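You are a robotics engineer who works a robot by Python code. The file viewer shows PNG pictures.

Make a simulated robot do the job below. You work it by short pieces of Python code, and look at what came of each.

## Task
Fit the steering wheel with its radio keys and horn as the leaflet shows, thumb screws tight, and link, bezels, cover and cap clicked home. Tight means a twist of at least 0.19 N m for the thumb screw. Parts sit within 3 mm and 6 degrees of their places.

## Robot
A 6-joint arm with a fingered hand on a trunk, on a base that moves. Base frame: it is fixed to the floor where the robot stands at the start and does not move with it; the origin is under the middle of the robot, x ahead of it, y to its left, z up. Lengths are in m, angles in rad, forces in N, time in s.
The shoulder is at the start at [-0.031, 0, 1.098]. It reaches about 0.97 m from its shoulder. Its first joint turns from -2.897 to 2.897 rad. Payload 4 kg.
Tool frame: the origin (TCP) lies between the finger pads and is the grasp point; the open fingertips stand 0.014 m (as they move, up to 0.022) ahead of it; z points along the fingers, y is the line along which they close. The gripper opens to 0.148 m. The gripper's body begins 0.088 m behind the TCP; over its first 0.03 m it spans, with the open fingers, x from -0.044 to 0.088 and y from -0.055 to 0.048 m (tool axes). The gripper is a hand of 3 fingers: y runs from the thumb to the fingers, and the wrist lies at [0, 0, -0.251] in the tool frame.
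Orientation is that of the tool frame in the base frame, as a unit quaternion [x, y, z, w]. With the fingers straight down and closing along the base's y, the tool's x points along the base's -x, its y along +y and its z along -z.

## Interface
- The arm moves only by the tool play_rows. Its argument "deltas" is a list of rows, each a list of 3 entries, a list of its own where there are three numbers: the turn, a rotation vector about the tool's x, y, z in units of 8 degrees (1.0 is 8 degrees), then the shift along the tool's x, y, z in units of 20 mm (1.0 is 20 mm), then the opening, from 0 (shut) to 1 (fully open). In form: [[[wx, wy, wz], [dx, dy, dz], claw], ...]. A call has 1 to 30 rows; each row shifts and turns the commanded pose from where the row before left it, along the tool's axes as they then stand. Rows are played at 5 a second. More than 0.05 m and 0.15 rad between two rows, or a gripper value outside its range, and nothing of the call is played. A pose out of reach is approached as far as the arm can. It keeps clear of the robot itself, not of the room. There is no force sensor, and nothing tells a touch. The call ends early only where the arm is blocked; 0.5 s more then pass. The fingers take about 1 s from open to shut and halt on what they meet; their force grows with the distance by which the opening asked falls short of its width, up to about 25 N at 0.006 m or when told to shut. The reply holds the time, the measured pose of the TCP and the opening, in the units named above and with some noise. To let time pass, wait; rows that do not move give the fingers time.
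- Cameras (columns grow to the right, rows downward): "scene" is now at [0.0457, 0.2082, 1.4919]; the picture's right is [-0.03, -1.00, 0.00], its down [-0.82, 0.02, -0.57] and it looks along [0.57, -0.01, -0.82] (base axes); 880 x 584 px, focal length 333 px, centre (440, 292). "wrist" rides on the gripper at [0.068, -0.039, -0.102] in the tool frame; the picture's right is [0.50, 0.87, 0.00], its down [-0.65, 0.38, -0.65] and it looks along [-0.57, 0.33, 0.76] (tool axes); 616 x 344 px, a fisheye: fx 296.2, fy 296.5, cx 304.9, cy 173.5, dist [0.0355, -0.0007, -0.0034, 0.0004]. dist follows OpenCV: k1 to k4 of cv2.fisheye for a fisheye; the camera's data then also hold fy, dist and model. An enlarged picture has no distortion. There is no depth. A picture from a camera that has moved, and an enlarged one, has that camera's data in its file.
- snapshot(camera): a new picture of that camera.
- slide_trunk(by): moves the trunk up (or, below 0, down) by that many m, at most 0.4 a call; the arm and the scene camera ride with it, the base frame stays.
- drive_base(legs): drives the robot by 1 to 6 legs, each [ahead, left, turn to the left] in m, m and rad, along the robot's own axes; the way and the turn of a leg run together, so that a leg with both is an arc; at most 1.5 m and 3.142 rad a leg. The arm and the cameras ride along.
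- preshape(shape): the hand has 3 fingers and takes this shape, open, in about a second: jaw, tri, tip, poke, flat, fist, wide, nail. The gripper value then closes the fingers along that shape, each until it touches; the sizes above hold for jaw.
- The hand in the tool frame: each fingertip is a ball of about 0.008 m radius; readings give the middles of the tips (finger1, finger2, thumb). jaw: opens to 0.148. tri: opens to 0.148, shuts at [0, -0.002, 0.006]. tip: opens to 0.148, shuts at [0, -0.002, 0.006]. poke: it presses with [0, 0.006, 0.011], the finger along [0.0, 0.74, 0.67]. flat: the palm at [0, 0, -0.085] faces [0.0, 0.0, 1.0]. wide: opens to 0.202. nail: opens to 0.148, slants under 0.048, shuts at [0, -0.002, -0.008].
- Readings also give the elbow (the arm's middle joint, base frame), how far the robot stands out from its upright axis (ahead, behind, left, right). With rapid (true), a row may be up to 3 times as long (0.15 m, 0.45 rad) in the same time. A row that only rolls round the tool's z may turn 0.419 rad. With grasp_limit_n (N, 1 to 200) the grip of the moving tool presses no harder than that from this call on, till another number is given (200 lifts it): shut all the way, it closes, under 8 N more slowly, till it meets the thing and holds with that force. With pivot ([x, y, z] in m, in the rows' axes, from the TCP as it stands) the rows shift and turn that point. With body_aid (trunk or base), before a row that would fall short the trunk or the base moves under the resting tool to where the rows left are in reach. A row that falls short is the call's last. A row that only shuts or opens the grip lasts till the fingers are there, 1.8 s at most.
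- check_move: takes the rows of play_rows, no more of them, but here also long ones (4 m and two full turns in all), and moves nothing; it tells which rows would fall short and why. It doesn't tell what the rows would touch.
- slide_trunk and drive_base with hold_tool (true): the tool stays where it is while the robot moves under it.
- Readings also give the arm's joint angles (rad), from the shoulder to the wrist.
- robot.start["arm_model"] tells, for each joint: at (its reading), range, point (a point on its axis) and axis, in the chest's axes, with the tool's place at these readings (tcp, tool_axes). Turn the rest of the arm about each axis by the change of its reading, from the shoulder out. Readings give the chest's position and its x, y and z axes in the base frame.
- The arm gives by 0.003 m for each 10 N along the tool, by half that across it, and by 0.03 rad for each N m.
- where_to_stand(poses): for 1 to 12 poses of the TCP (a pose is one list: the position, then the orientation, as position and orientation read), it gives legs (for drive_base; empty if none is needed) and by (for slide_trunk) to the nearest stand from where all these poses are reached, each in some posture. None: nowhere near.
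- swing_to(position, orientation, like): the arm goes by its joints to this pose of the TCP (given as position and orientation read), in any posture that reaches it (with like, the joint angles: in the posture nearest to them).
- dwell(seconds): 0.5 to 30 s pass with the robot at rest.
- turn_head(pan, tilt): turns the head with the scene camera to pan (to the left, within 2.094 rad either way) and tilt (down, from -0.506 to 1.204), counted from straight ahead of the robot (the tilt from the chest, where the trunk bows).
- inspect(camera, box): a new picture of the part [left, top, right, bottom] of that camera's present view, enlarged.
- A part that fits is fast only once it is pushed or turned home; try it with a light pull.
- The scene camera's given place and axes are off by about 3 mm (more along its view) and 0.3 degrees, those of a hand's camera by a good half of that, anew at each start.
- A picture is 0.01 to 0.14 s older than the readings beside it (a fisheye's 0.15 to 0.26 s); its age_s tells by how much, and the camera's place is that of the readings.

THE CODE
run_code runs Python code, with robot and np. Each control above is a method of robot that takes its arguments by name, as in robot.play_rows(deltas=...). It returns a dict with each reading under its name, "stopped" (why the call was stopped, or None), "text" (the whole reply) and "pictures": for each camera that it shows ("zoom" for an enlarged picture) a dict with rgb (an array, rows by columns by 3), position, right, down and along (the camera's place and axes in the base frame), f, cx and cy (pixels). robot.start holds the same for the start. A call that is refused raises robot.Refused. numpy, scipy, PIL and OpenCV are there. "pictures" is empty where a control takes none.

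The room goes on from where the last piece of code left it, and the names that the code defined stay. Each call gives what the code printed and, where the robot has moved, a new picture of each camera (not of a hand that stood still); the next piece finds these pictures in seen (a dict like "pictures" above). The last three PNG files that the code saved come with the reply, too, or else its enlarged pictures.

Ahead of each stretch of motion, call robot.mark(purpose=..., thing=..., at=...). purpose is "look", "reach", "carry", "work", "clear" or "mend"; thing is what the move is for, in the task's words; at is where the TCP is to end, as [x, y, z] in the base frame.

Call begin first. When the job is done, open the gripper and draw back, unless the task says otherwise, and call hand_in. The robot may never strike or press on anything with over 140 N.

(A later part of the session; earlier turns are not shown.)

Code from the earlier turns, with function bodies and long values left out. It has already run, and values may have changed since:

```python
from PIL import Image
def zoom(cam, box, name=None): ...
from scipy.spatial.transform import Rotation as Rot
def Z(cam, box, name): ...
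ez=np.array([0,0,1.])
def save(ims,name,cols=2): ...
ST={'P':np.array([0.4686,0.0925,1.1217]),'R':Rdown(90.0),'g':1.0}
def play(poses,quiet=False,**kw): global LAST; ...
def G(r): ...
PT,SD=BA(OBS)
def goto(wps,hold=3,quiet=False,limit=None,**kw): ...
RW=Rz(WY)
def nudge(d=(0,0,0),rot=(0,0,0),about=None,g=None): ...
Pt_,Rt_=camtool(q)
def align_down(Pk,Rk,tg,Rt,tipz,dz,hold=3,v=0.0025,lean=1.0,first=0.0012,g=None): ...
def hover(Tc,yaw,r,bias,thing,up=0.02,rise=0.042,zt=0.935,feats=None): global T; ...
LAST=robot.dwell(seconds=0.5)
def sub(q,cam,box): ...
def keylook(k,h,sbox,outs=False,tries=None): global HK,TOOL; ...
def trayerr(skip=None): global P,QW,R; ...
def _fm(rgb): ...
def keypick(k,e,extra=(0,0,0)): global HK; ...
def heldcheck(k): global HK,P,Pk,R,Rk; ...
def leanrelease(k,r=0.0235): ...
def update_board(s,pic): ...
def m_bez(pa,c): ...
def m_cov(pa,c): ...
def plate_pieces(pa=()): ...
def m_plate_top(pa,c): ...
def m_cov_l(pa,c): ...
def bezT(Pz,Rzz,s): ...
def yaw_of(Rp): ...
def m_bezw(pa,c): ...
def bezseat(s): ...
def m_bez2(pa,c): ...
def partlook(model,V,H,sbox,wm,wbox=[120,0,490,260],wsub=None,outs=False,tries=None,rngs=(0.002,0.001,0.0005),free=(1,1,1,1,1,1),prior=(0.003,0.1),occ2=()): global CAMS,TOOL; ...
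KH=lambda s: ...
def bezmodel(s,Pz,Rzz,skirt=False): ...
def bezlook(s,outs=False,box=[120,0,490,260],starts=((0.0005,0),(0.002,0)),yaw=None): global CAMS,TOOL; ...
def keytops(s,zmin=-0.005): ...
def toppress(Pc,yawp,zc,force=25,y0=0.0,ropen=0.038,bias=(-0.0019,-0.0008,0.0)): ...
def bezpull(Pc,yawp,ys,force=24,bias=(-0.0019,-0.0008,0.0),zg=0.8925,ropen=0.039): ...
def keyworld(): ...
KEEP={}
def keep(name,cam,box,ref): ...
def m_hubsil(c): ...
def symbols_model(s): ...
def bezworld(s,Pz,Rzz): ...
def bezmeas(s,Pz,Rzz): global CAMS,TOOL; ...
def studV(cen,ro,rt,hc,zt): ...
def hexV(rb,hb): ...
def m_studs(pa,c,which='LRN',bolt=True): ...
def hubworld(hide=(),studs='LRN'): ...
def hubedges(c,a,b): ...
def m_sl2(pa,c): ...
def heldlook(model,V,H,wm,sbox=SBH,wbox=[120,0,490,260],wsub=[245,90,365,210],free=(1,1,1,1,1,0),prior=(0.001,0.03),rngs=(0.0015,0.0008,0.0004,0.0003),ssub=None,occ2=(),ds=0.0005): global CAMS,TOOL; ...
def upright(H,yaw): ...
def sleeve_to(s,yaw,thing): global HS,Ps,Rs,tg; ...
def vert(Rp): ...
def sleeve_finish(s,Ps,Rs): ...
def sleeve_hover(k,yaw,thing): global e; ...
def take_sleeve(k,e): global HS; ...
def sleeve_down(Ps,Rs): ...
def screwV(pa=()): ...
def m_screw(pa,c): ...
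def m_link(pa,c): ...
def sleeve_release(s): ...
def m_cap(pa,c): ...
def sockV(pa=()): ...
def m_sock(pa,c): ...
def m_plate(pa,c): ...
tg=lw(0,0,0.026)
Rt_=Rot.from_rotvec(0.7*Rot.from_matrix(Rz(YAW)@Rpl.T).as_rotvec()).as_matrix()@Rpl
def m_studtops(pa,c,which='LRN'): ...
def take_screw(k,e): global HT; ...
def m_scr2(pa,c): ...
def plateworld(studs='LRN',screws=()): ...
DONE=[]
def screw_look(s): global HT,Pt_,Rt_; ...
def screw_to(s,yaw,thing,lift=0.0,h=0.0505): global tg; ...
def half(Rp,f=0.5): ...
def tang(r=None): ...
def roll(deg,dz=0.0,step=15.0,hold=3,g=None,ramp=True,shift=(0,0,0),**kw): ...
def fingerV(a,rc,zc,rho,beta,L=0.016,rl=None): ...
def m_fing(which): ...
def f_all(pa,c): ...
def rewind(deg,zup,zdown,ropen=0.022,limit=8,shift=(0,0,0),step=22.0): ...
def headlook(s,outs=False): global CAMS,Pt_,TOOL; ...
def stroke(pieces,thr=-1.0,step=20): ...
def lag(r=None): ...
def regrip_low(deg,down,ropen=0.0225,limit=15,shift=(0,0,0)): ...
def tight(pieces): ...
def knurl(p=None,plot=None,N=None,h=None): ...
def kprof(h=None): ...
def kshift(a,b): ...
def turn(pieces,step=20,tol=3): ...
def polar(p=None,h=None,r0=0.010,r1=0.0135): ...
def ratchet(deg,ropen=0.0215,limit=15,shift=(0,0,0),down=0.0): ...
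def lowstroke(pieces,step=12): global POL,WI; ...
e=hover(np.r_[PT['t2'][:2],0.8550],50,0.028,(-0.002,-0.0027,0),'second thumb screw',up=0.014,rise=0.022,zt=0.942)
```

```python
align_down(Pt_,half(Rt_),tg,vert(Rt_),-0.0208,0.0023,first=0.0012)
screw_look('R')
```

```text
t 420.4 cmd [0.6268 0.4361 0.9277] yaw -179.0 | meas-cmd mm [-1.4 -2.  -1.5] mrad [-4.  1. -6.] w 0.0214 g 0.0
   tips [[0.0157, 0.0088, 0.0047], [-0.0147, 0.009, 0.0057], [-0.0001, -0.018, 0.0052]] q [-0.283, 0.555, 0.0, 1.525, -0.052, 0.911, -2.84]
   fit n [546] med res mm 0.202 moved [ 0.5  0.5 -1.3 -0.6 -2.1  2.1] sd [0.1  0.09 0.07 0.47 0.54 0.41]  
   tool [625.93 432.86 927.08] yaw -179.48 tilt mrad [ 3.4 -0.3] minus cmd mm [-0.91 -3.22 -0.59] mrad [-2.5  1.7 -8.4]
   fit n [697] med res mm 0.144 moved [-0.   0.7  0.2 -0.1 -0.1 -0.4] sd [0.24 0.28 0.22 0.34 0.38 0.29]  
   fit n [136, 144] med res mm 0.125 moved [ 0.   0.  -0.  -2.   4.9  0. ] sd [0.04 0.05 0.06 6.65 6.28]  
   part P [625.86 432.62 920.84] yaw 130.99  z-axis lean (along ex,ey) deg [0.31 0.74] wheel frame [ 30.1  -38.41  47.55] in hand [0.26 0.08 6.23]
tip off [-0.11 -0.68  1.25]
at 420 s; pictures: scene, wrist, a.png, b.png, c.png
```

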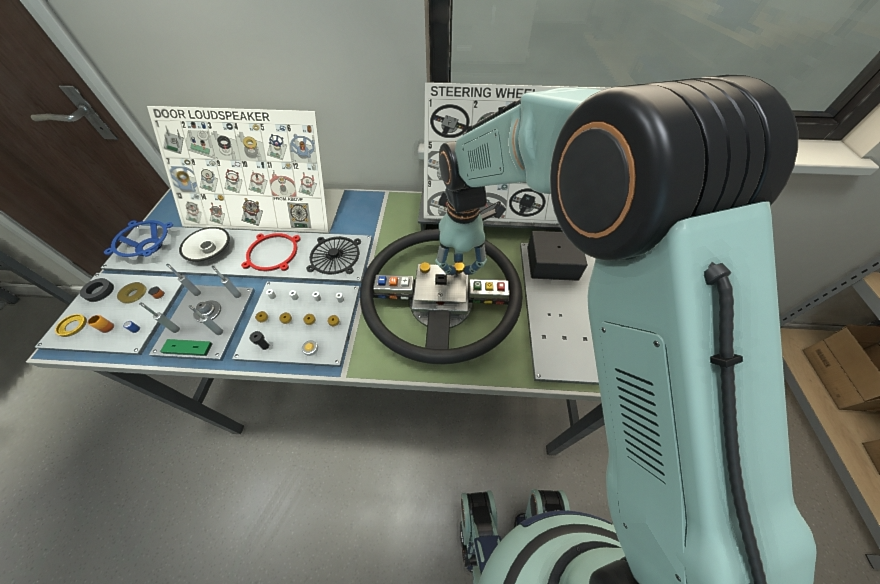

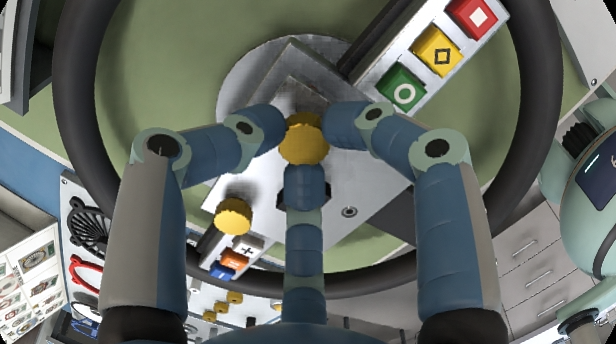

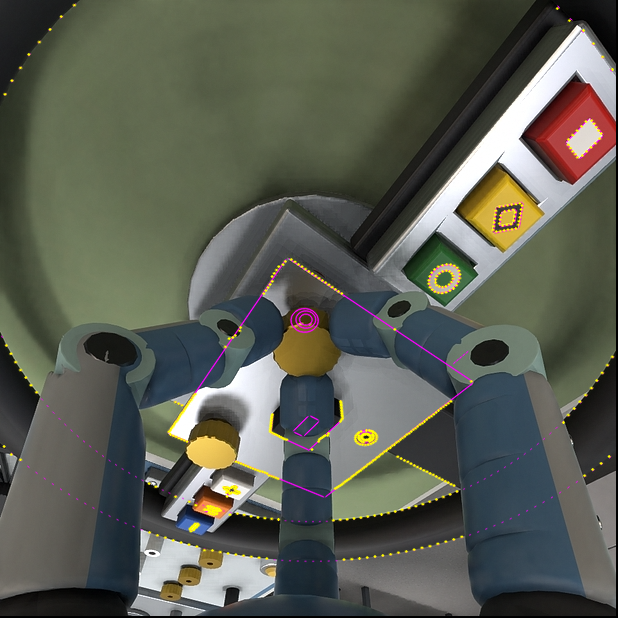

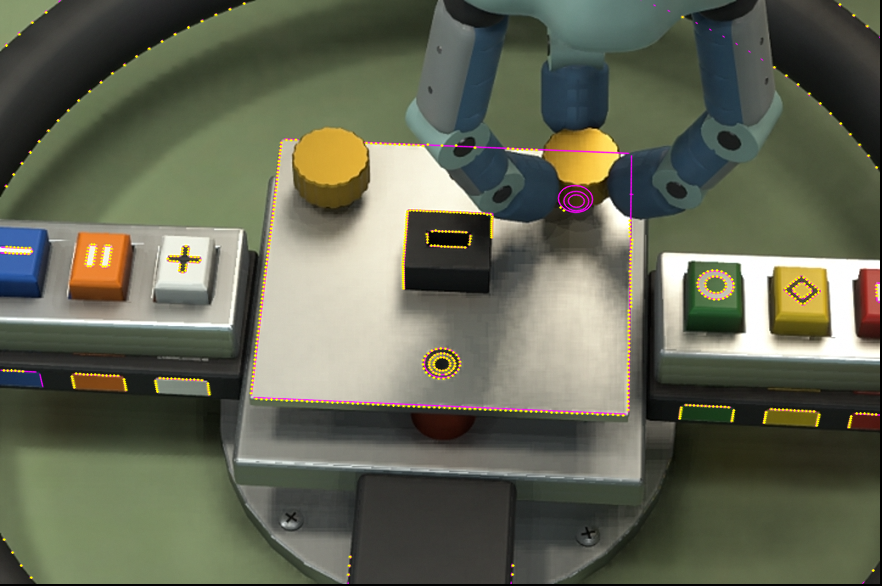

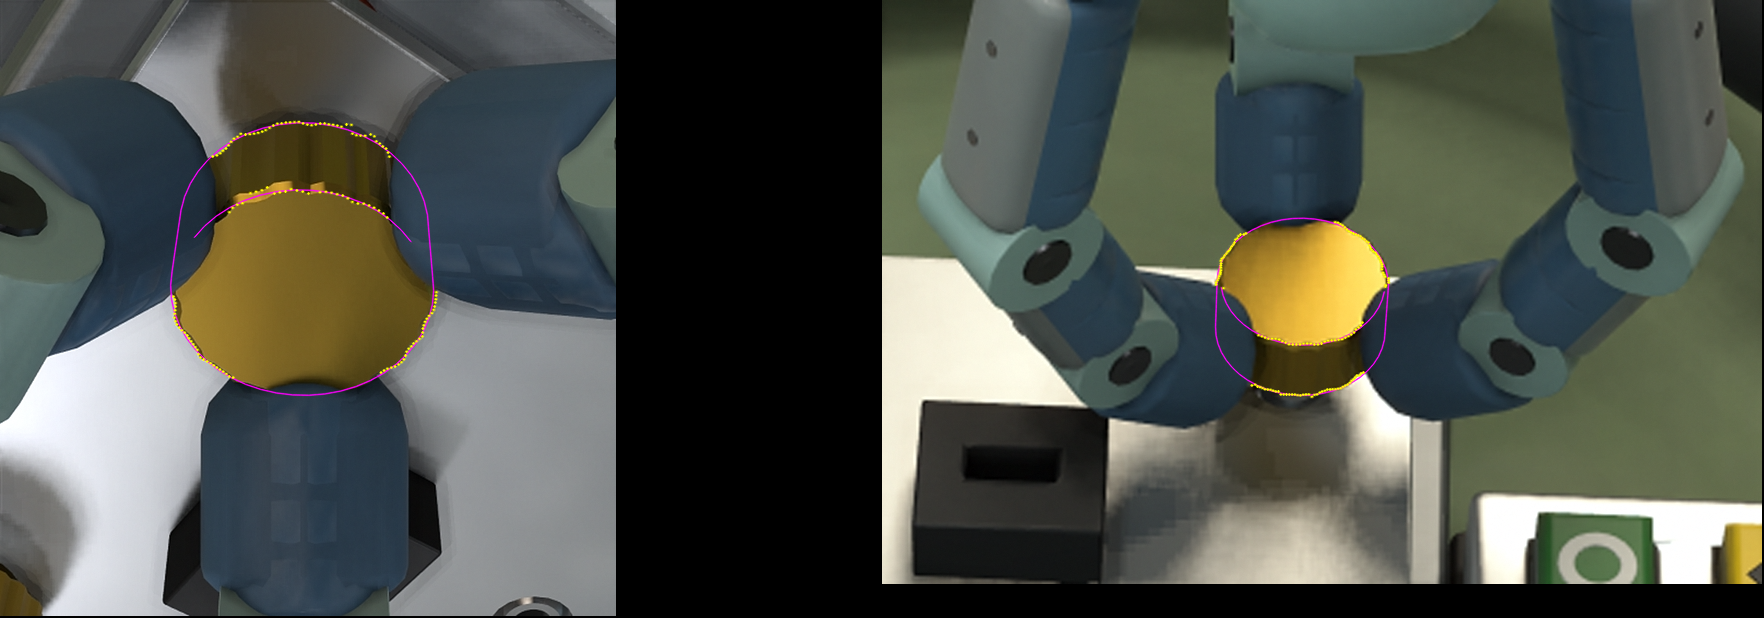

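```python
goto([nudge((0,0.0005,-0.0008)),nudge((0,0.0005,-0.0033))],v=0.0015,vstart=0.001,vend=0.001,acc=0.001,blend=0.0005,hold=2)
screw_look('R')
```

```text
t 421.5 cmd [0.6269 0.4366 0.9244] yaw -179.0 | meas-cmd mm [ 0.1 -1.4 -0.8] mrad [-4.  1. -6.] w 0.0209 g 0.0
   tips [[0.0157, 0.0088, 0.0047], [-0.0139, 0.0086, 0.0065], [-0.0001, -0.018, 0.0052]] q [-0.283, 0.559, 0.0, 1.525, -0.052, 0.906, -2.84]
   fit n [538] med res mm 0.195 moved [-0.3  0.7  0.2 -0.4 -3.6  2.1] sd [0.08 0.08 0.07 0.43 0.45 0.37]  
   tool [626.14 433.29 924.42] yaw -179.43 tilt mrad [1.9 1.2] minus cmd mm [-0.75 -3.29  0.05] mrad [-4.   3.1 -7.6]
   fit n [683] med res mm 0.146 moved [-0.1  0.7  0.3 -0.1 -0.1 -0.4] sd [0.24 0.28 0.22 0.34 0.38 0.3 ]  
   fit n [143, 146] med res mm 0.116 moved [-0.1 -0.1 -0.1  2.5  6.7  0. ] sd [0.04 0.04 0.05 6.2  6.24]  
   part P [625.93 432.93 918.1 ] yaw 131.04  z-axis lean (along ex,ey) deg [0.78 0.72] wheel frame [ 30.15 -38.1   44.81] in hand [0.38 0.2  6.32]
tip off [-0.23 -0.36 -1.49]
at 422 s; pictures: scene, wrist, a.png, b.png, c.png
```

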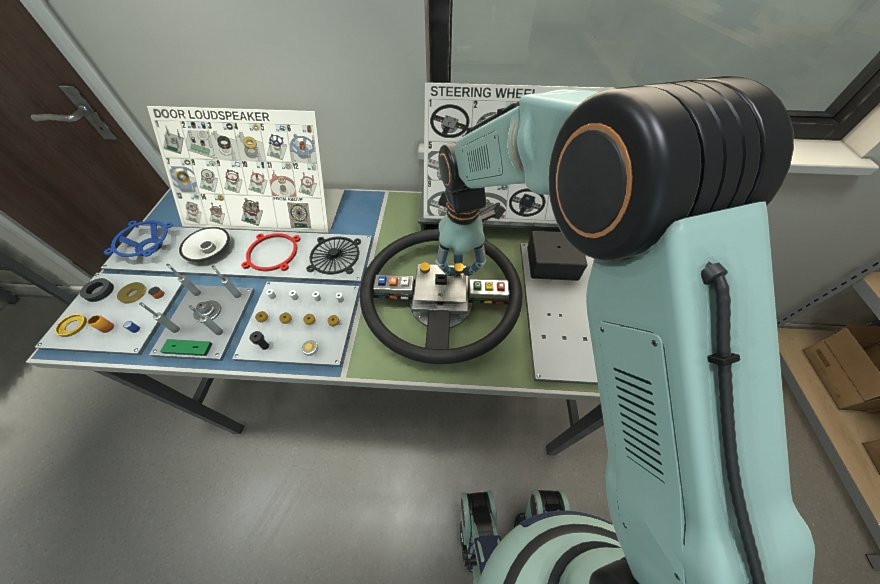

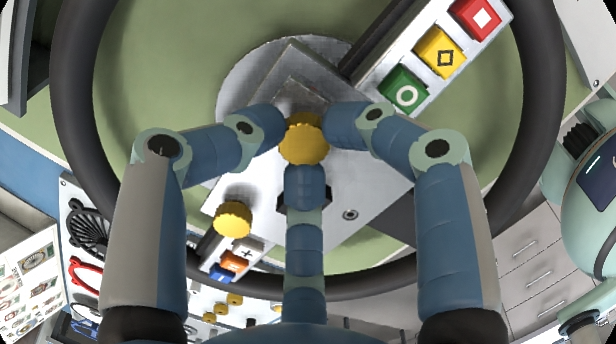

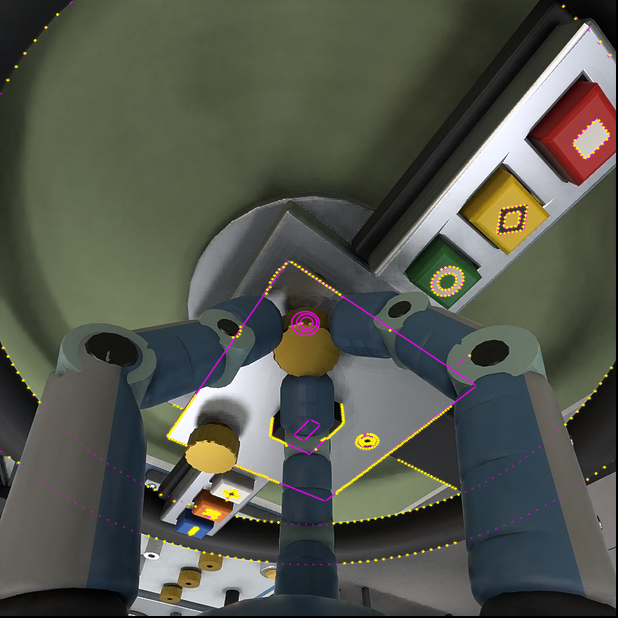

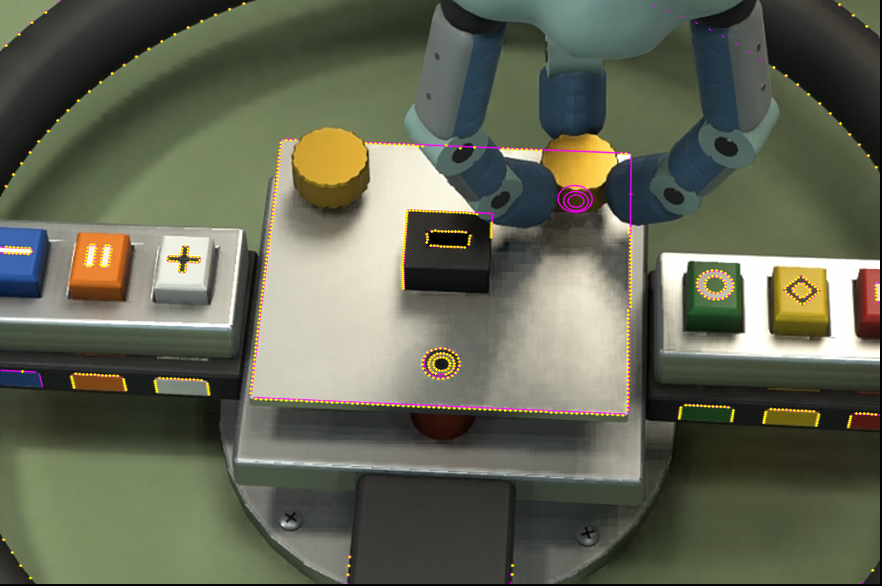

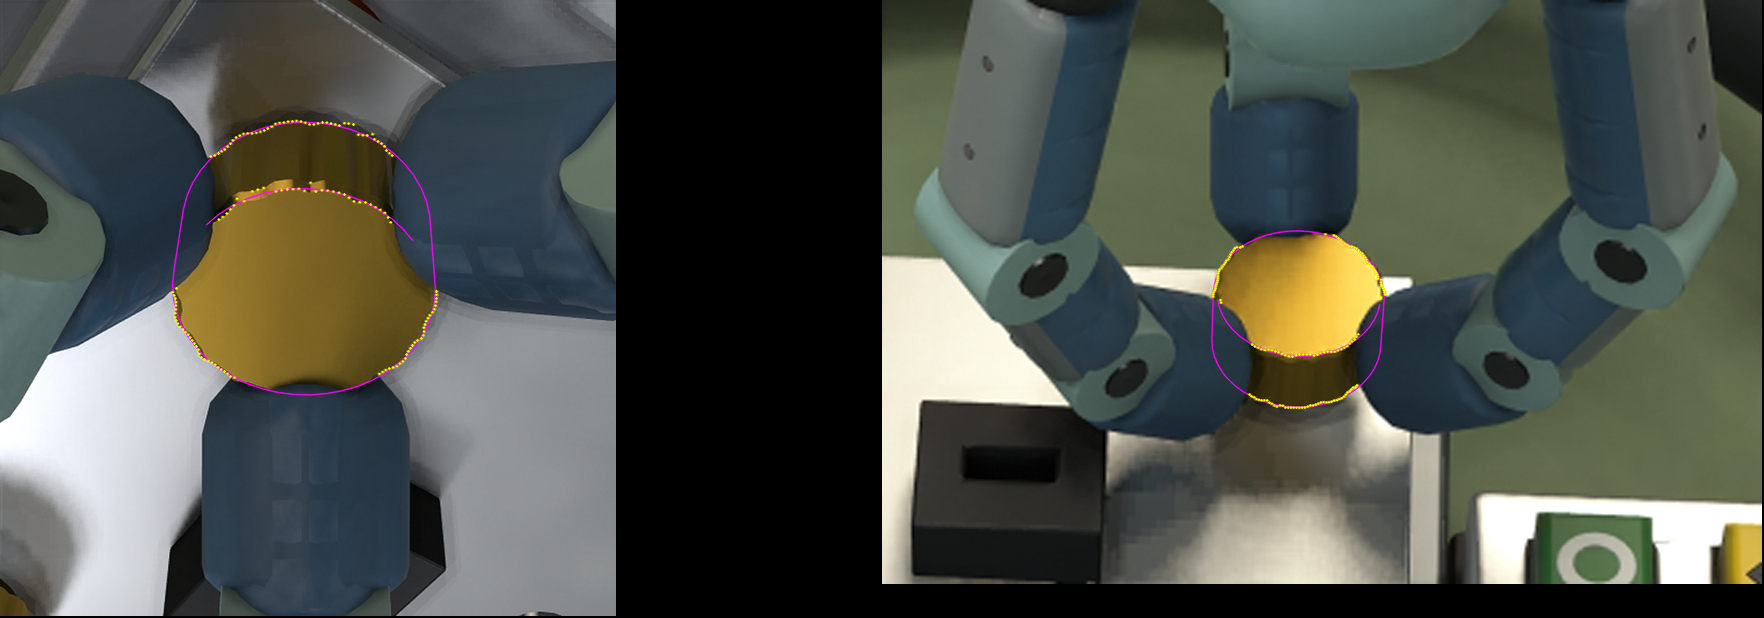

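```python
robot.mark(purpose='work',thing='second thumb screw',at=ST['P'].tolist())
p0=polar(); roll(326,0.0,step=20,hold=2); headlook('R'); Image.fromarray(np.vstack([p0,polar()])).save('a.png')
```

```text
t 425.9 cmd [0.6269 0.4366 0.9244] yaw -145.0 | meas-cmd mm [ 0.9 -2.  -1.6] mrad [-3. -2. -9.] w 0.0222 g 0.0
   tips [[0.0157, 0.0088, 0.0047], [-0.0139, 0.0086, 0.0065], [-0.0001, -0.018, 0.0052]] q [-0.284, 0.559, 0.0, 1.529, -0.054, 0.902, 2.855]
   tool [625.55 433.68 923.31] yaw -145.61 tilt mrad [ 0.5 -0.6] minus cmd mm [-1.33 -2.91 -1.06] mrad [ -5.3   1.4 -10.6]
   head [ 30.14 -38.14  44.21] TCP [ 29.71 -37.38  50.01] tang,rad (array([-0.2, -0.5, -0.1]), array([18. , 16.3, 18. ]))
at 426 s; pictures: scene, wrist, c.png, a.png
```

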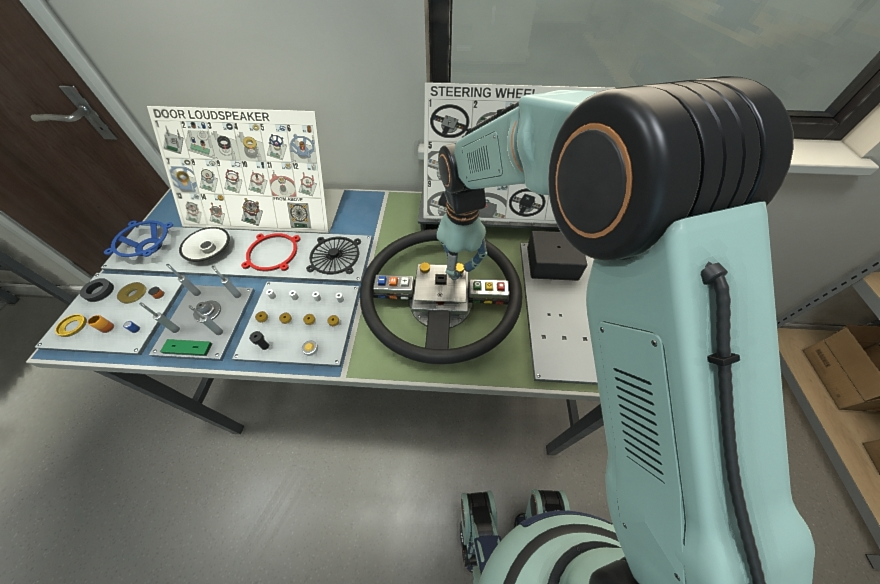

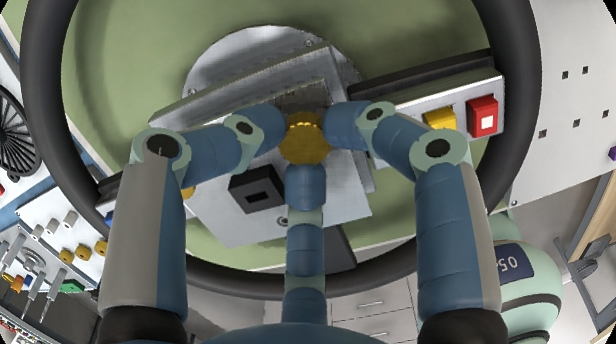

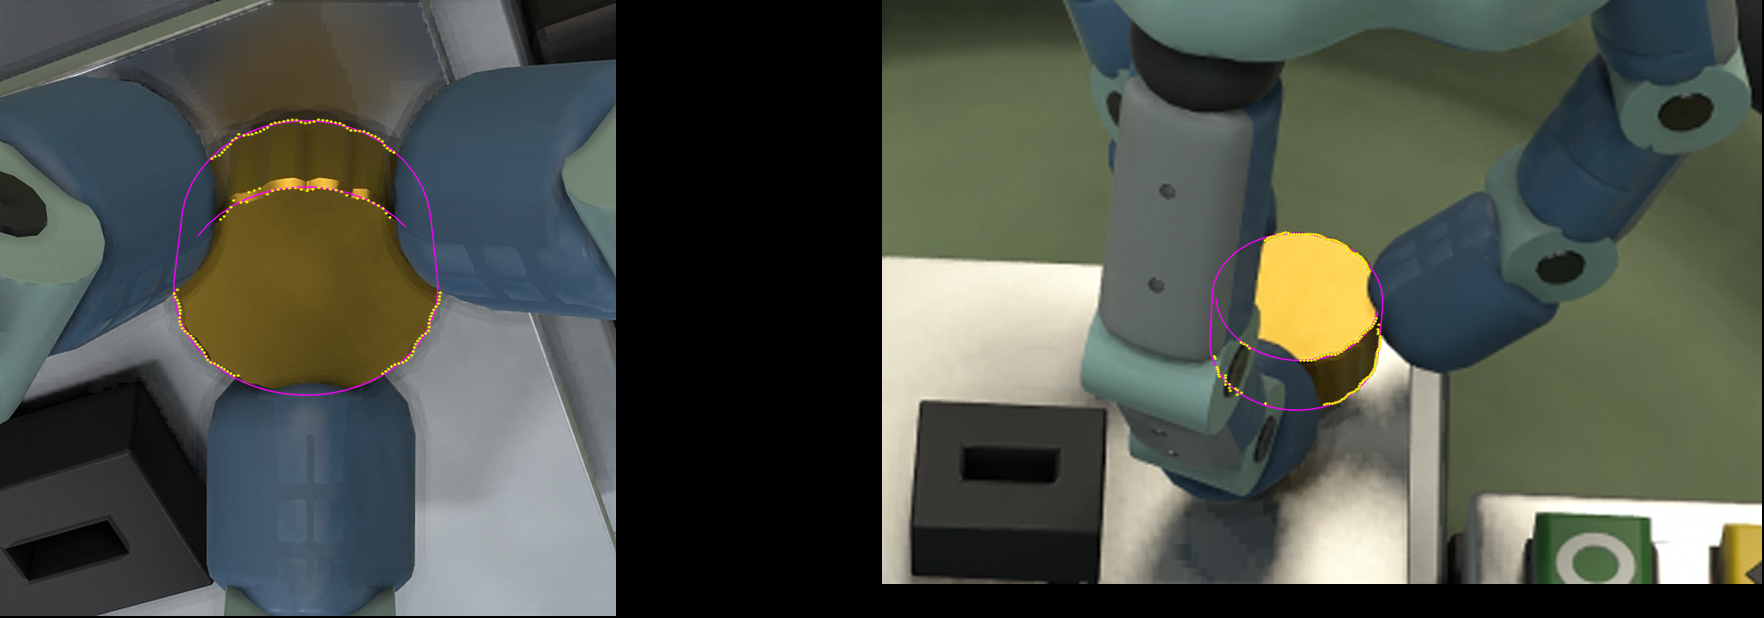

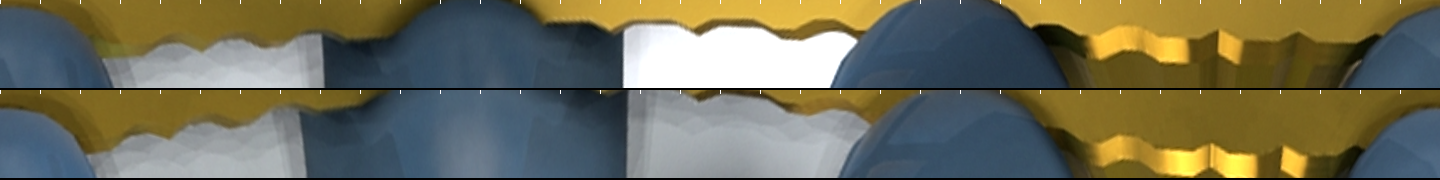

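```python
def cycle(s,deg=326,zup=0.007,dz=0.0,shift=(0,0,0),look=True,limit=8,back=None):
    g=G(0.022); P0,R0=ST['P'].copy(),ST['R'].copy(); sh=np.array(shift,float); back=back or 326
    play([(P0,R0,g)],quiet=True,grasp_limit_n=25)
    n=int(np.ceil(back/22.0)); w=np.r_[0.3,0.7,np.ones(n-2),0.7,0.3]; u=np.cumsum(w)/w.sum(); ps=[(P0+ez*zup*0.55,R0,g)]
    for x in u: ps.append((P0+ez*zup+sh*x,R0@Rot.from_rotvec([0,0,-np.radians(back)*x]).as_matrix(),g))
    a=ps[-1]; ps+=[(a[0]-ez*(zup-dz)*x,a[1],g) for x in (0.55,1,1)]
    play(ps,quiet=True); play([(ST['P'],ST['R'],0)],quiet=True,grasp_limit_n=limit)
    p0=polar(); roll(deg,0.0,step=20,hold=1,quiet=True)
    print('tang',tang(),'z',round((LAST['position'][2]-ST['P'][2])*1e3,1),'q7',LAST['joint angles'][6])
    if look: headlook(s)
    return [p0,polar()]
PP=cycle('R',shift=RW@[0.0,-0.0003,0]); PP+=cycle('R'); Image.fromarray(np.vstack(PP)).save('a.png')
```

```text
tang (array([1. , 0. , 0.3]), array([19.3, 16.3, 17.8])) z -0.8 q7 2.85
   tool [625.32 433.68 922.91] yaw -145.46 tilt mrad [3.8 0.6] minus cmd mm [-1.54 -2.6  -1.46] mrad [-2.1  2.6 -8.1]
   head [ 30.15 -38.09  43.53] TCP [ 29.47 -37.4   49.62] tang,rad (array([1. , 0. , 0.3]), array([19.3, 16.3, 17.8]))
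tang (array([-0.9, -0.9, -0.5]), array([18.1, 17. , 16.5])) z -2.0 q7 2.859
   tool [625.52 433.92 922.85] yaw -145.86 tilt mrad [ 0.9 -1. ] minus cmd mm [-1.34 -2.36 -1.52] mrad [ -4.9   1.  -15. ]
   head [ 30.17 -38.1   42.84] TCP [ 29.65 -37.14  49.56] tang,rad (array([-0.9, -0.9, -0.5]), array([18.1, 17. , 16.5]))
at 448 s; pictures: scene, wrist, c.png, a.png
```

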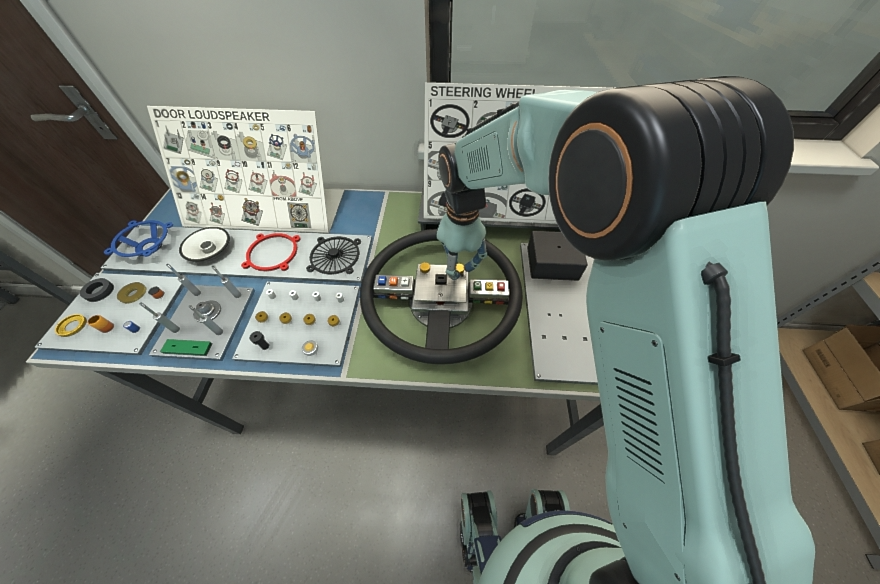

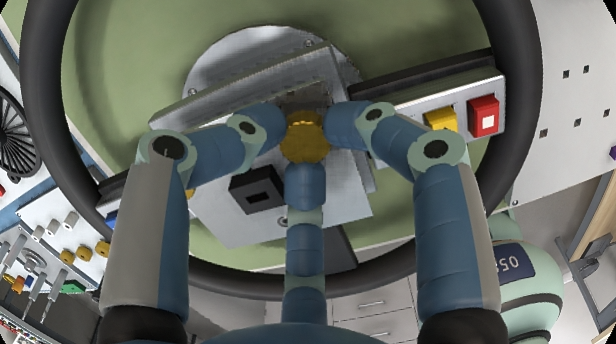

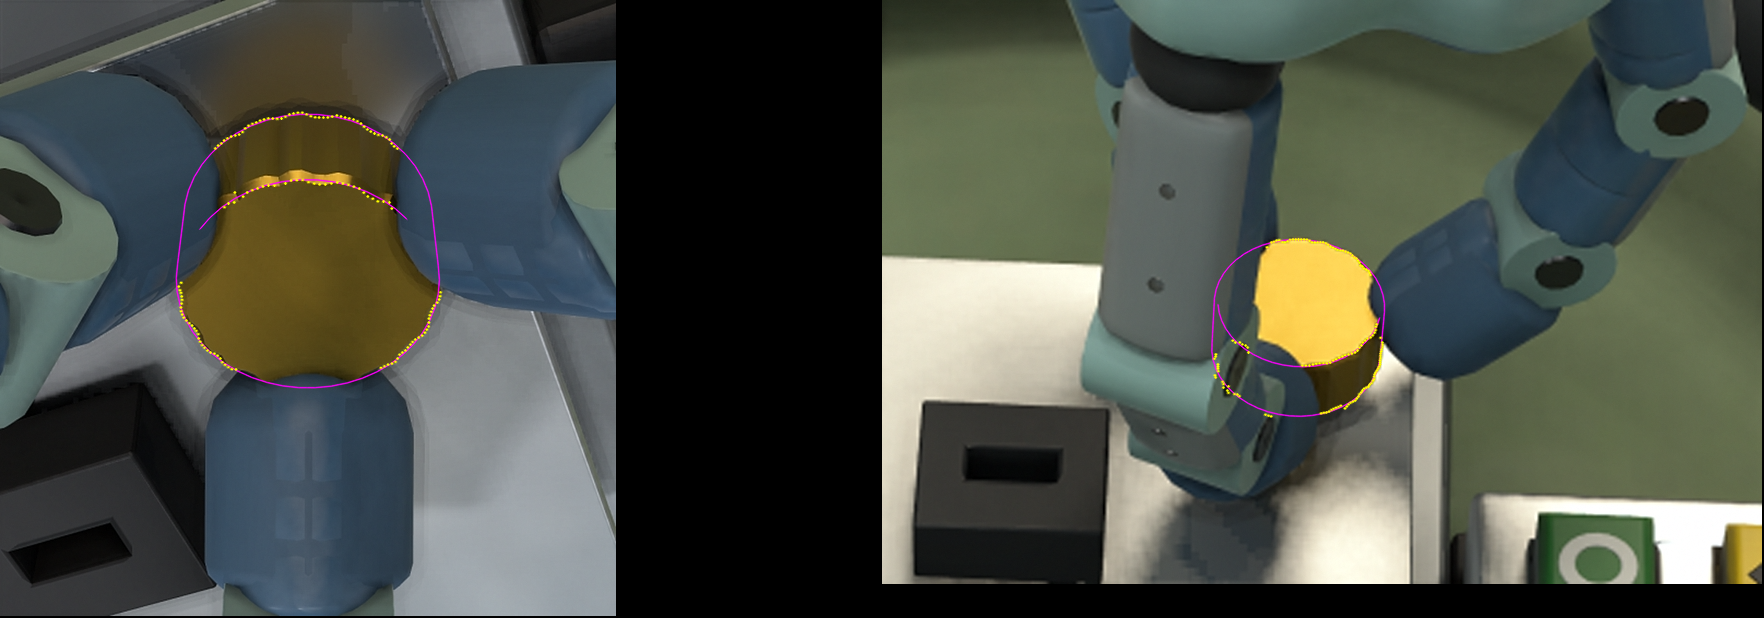

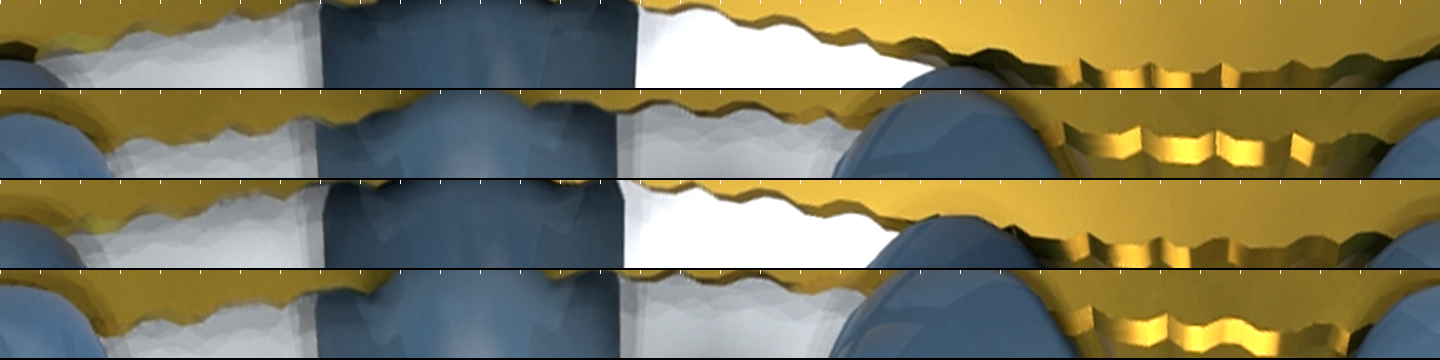

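```python
PP=cycle('R'); PP+=cycle('R',deg=205); Image.fromarray(np.vstack(PP)).save('a.png')
```

```text
tang (array([-0.5, -0.8,  0.6]), array([18.5, 16.3, 17.5])) z -1.5 q7 2.85
   tool [625.45 433.83 923.  ] yaw -145.58 tilt mrad [2.8 5.7] minus cmd mm [-1.41 -2.45 -1.37] mrad [ -3.    7.6 -10.1]
   head [ 30.17 -38.05  42.06] TCP [ 29.59 -37.24  49.71] tang,rad (array([-0.5, -0.8,  0.6]), array([18.5, 16.3, 17.5]))
tang (array([-0.8, -1.5,  0.2]), array([17.9, 17.5, 16.6])) z -0.2 q7 0.75
   tool [625.2  432.88 923.57] yaw -25.00 tilt mrad [4.4 0.1] minus cmd mm [-1.66 -3.4  -0.8 ] mrad [ -1.4   2.2 -17.5]
   head [ 30.07 -38.22  41.78] TCP [ 29.42 -38.2   50.28] tang,rad (array([-0.8, -1.5,  0.2]), array([17.9, 17.5, 16.6]))
at 470 s; pictures: scene, wrist, c.png, a.png
```

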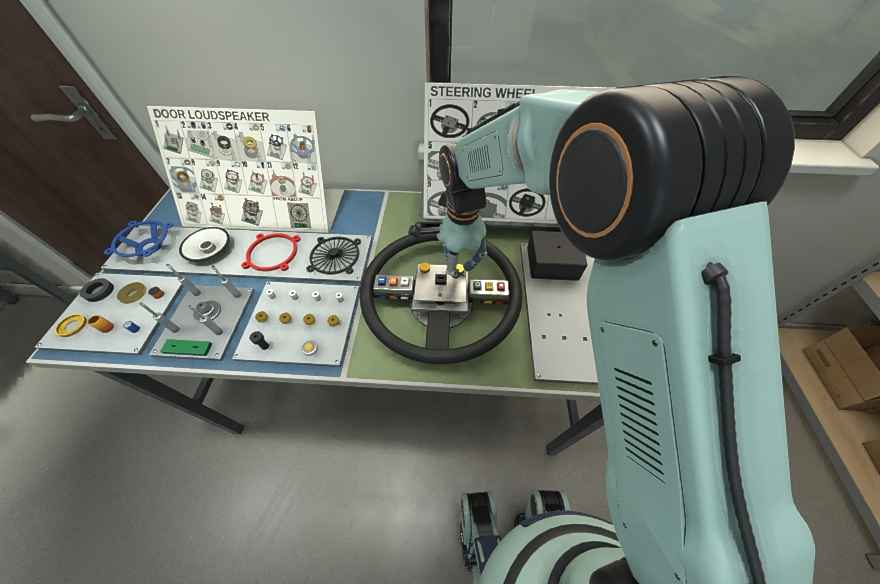

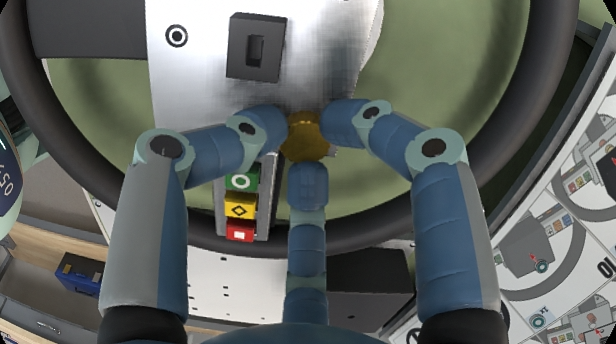

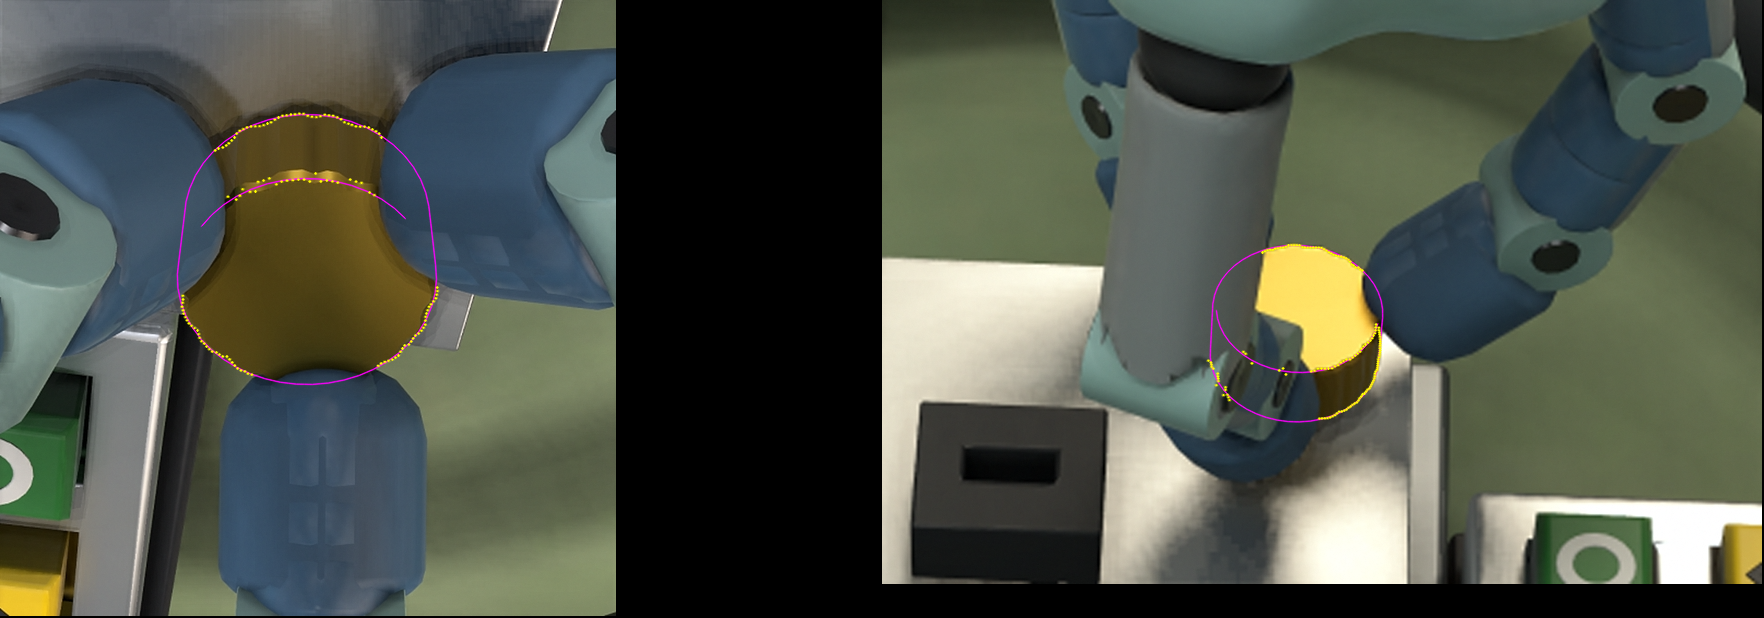

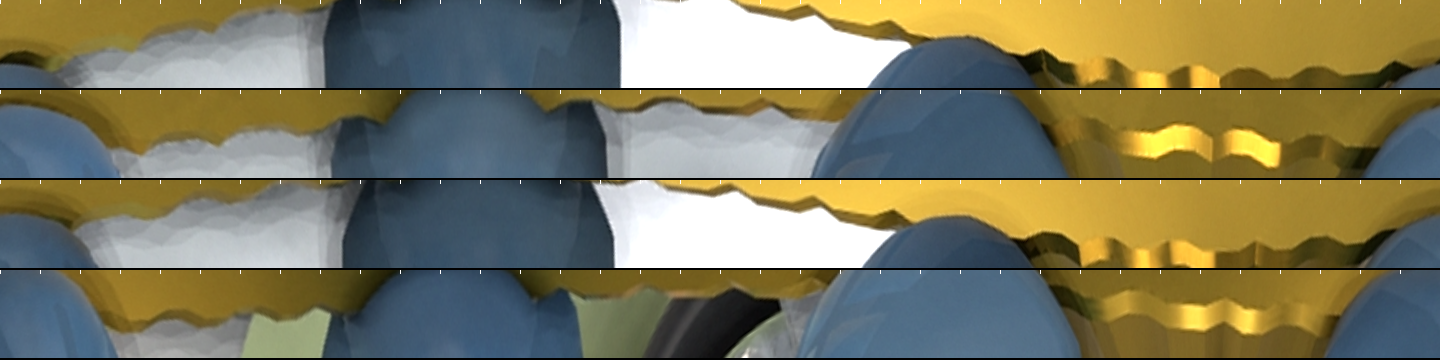

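```python
robot.mark(purpose='work',thing='second thumb screw',at=(ST['P']-ez*0.0037).tolist())
ratchet(54,limit=25,down=0.0037,shift=RW@[0.0005,0,0],ropen=0.022)
SC=[zoom('scene',[445,254,475,279])['rgb']]
def lowturn(pieces,box,stop=5.8):
    global SC
    SC=[]; q0=LAST['joint angles'][6]; done=0
    for d in pieces:
        roll(d,0,step=12,hold=1,ramp=False,quiet=True); done+=d; t,r=tang(); SC.append(zoom('scene',box)['rgb'])
        print(done,'q7 lag',round((np.radians(done)-(LAST['joint angles'][6]-q0))*1e3,1),'lag',lag(),t,r,((np.array(LAST['position'])-ST['P'])*1e3).round(1))
        if -(t[0]+t[1])/2>stop: break
    save(SC,'a.png',min(len(SC),2)); return done
lowturn([38,24],[445,254,475,279])
```

```text
38 q7 lag -3.8 lag -16.1 [-2.1 -3.3  0. ] [16.4 16.6 16.9] [-0.8 -1.5 -0.8]
62 q7 lag 3.1 lag -13.4 [-2.1 -3.3  0. ] [16.4 16.6 16.9] [-0.9 -1.7 -0.9]
at 476 s; pictures: scene, wrist, a.png
```

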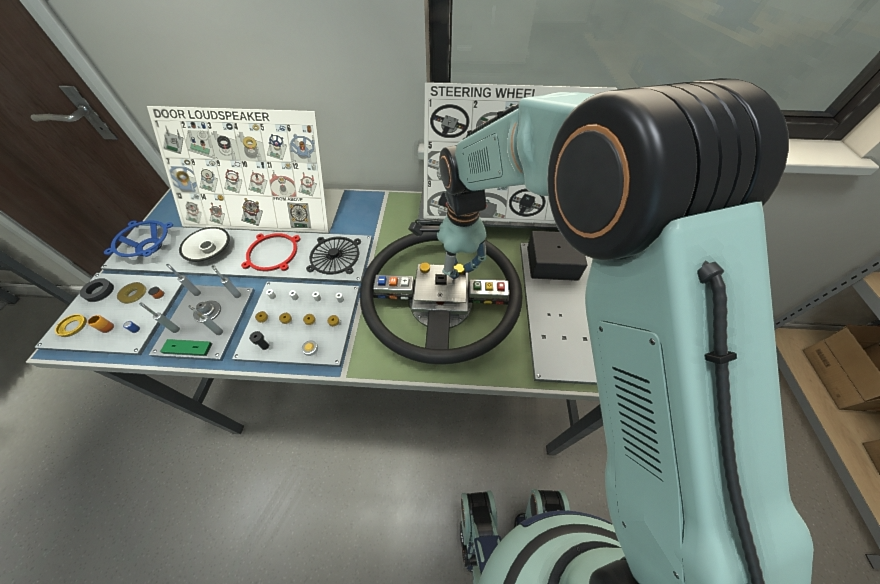

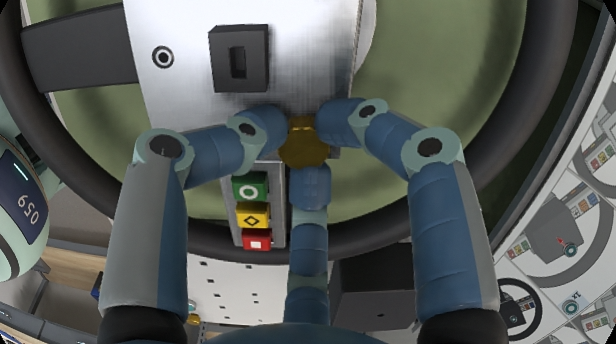

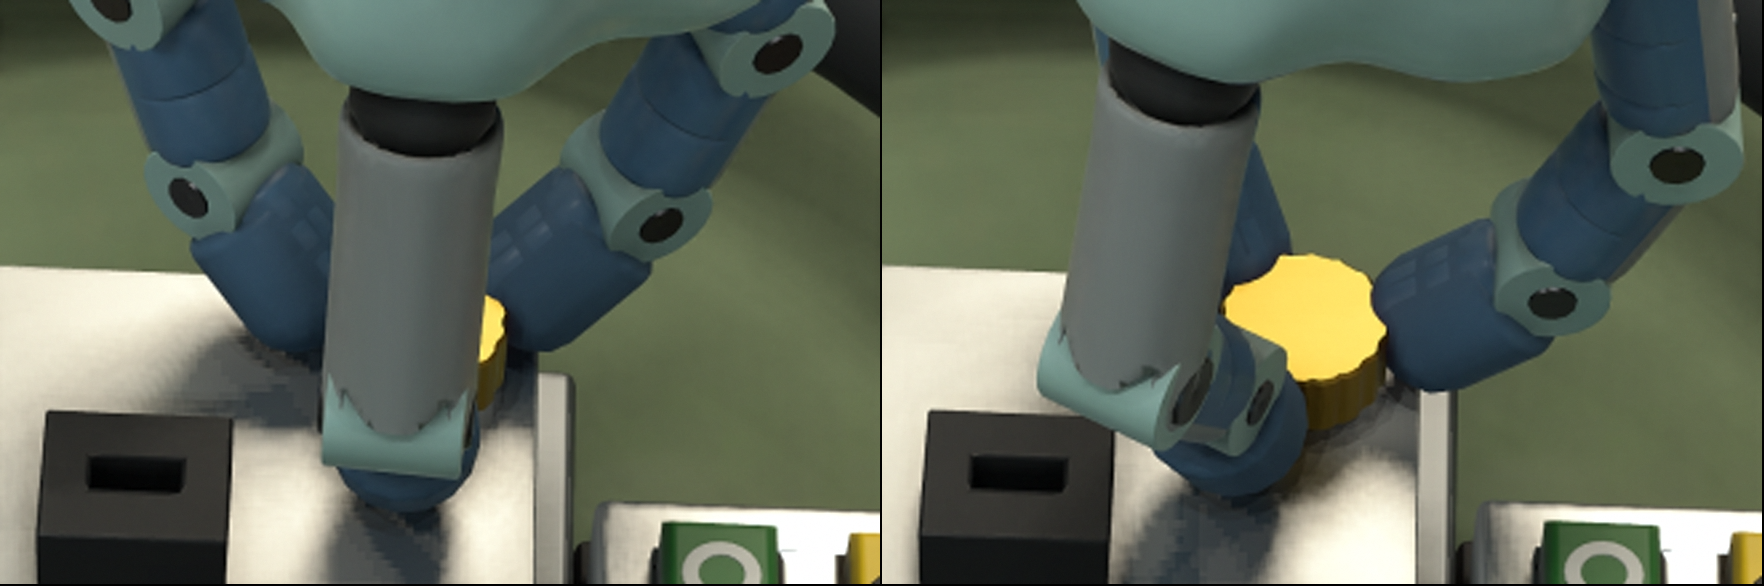

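```python
KEEP['sc_a']=zoom('scene',[445,254,475,279])
ratchet(62,limit=25)
lowturn([32,15,15],[445,254,475,279])
```

```text
32 q7 lag 13.5 lag -7.5 [-6.5 -8.7  0.4] [13.5 15.2 15.5] [-1.2  0.1 -1.9]
at 481 s; pictures: scene, wrist, a.png
```

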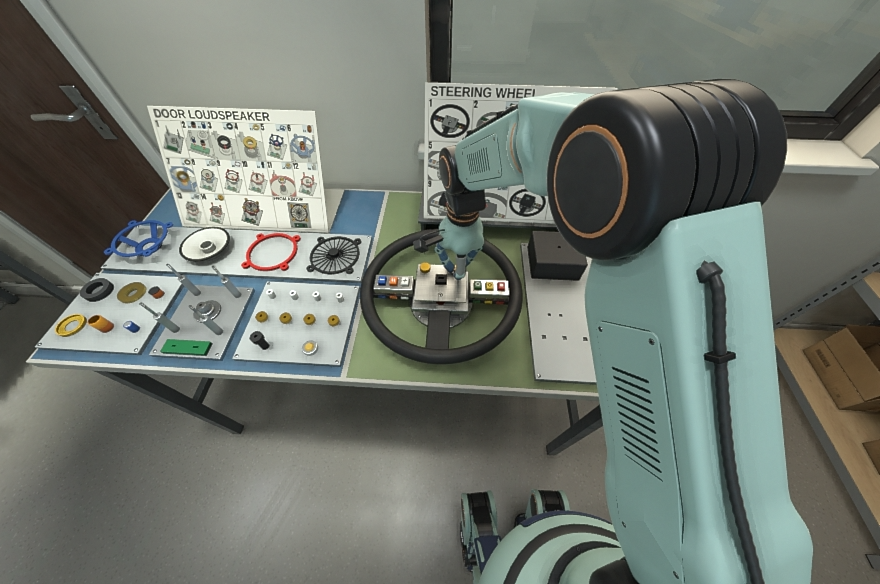

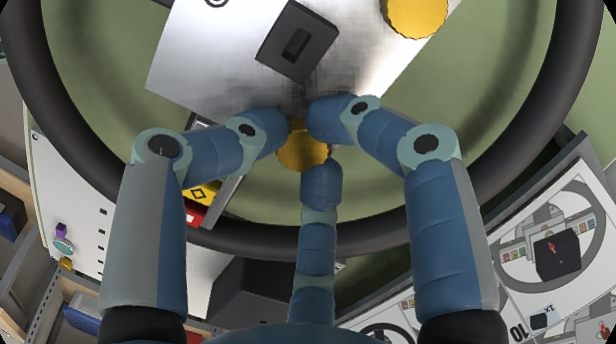

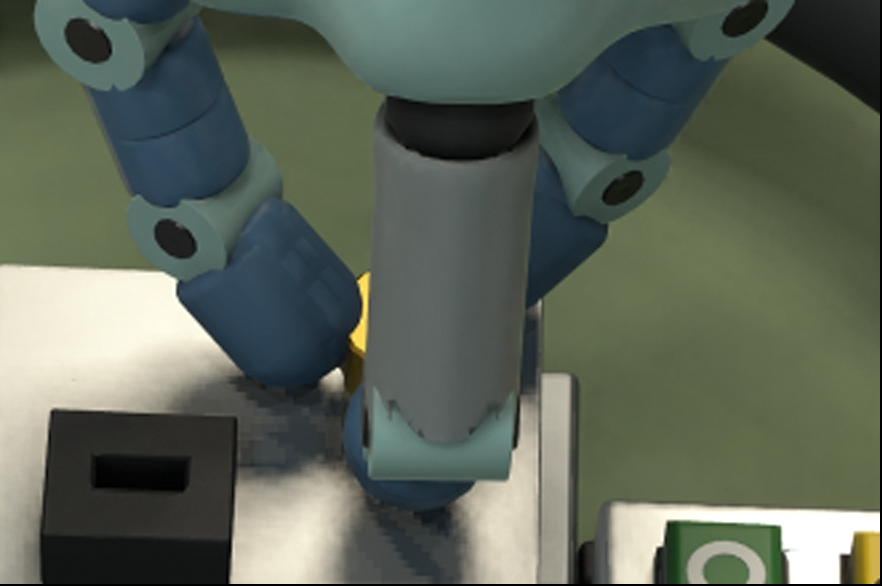

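```python
DONE.append('R')
robot.mark(purpose='clear',thing='second thumb screw',at=(ST['P']+ez*0.025).tolist())
play([(ST['P'],ST['R'],G(0.0225))],quiet=True,grasp_limit_n=25)
e=hover(np.r_[PT['t1'][:2],0.8571],85,0.027,(-0.004,-0.002,0),'third thumb screw',up=0.014,rise=0.022,zt=0.942)
save([KEEP['sc_a']['rgb'],zoom('scene',[445,254,475,279])['rgb']],'a.png',2)
```

```text
t 487.1 cmd [0.4178 0.0292 0.8711] yaw 85.0 | meas-cmd mm [-6.8  0.3 -0.5] mrad [ -2.  -2. -19.] w 0.0383 g 0.257
   tips [[0.0236, 0.0136, 0.0058], [-0.0229, 0.0135, 0.0057], [0.0001, -0.0273, 0.0066]] q [0.656, 0.386, 0.0, 2.131, 0.19, 0.508, -2.279]
   fit n [502] med res mm 0.114 moved [ 1.1  1.9  0.6 -1.   0.8  0.2] sd [0.09 0.1  0.13 0.58 0.56 0.41]  
   tool [410.32  27.99 871.35] yaw 83.87 tilt mrad [-2.3 -1.3] minus cmd mm [-7.44 -1.2   0.25] mrad [ -2.2  -1.3 -19.8]
err [-3.5   0.5  14.25]
at 487 s; pictures: scene, wrist, a.png
```

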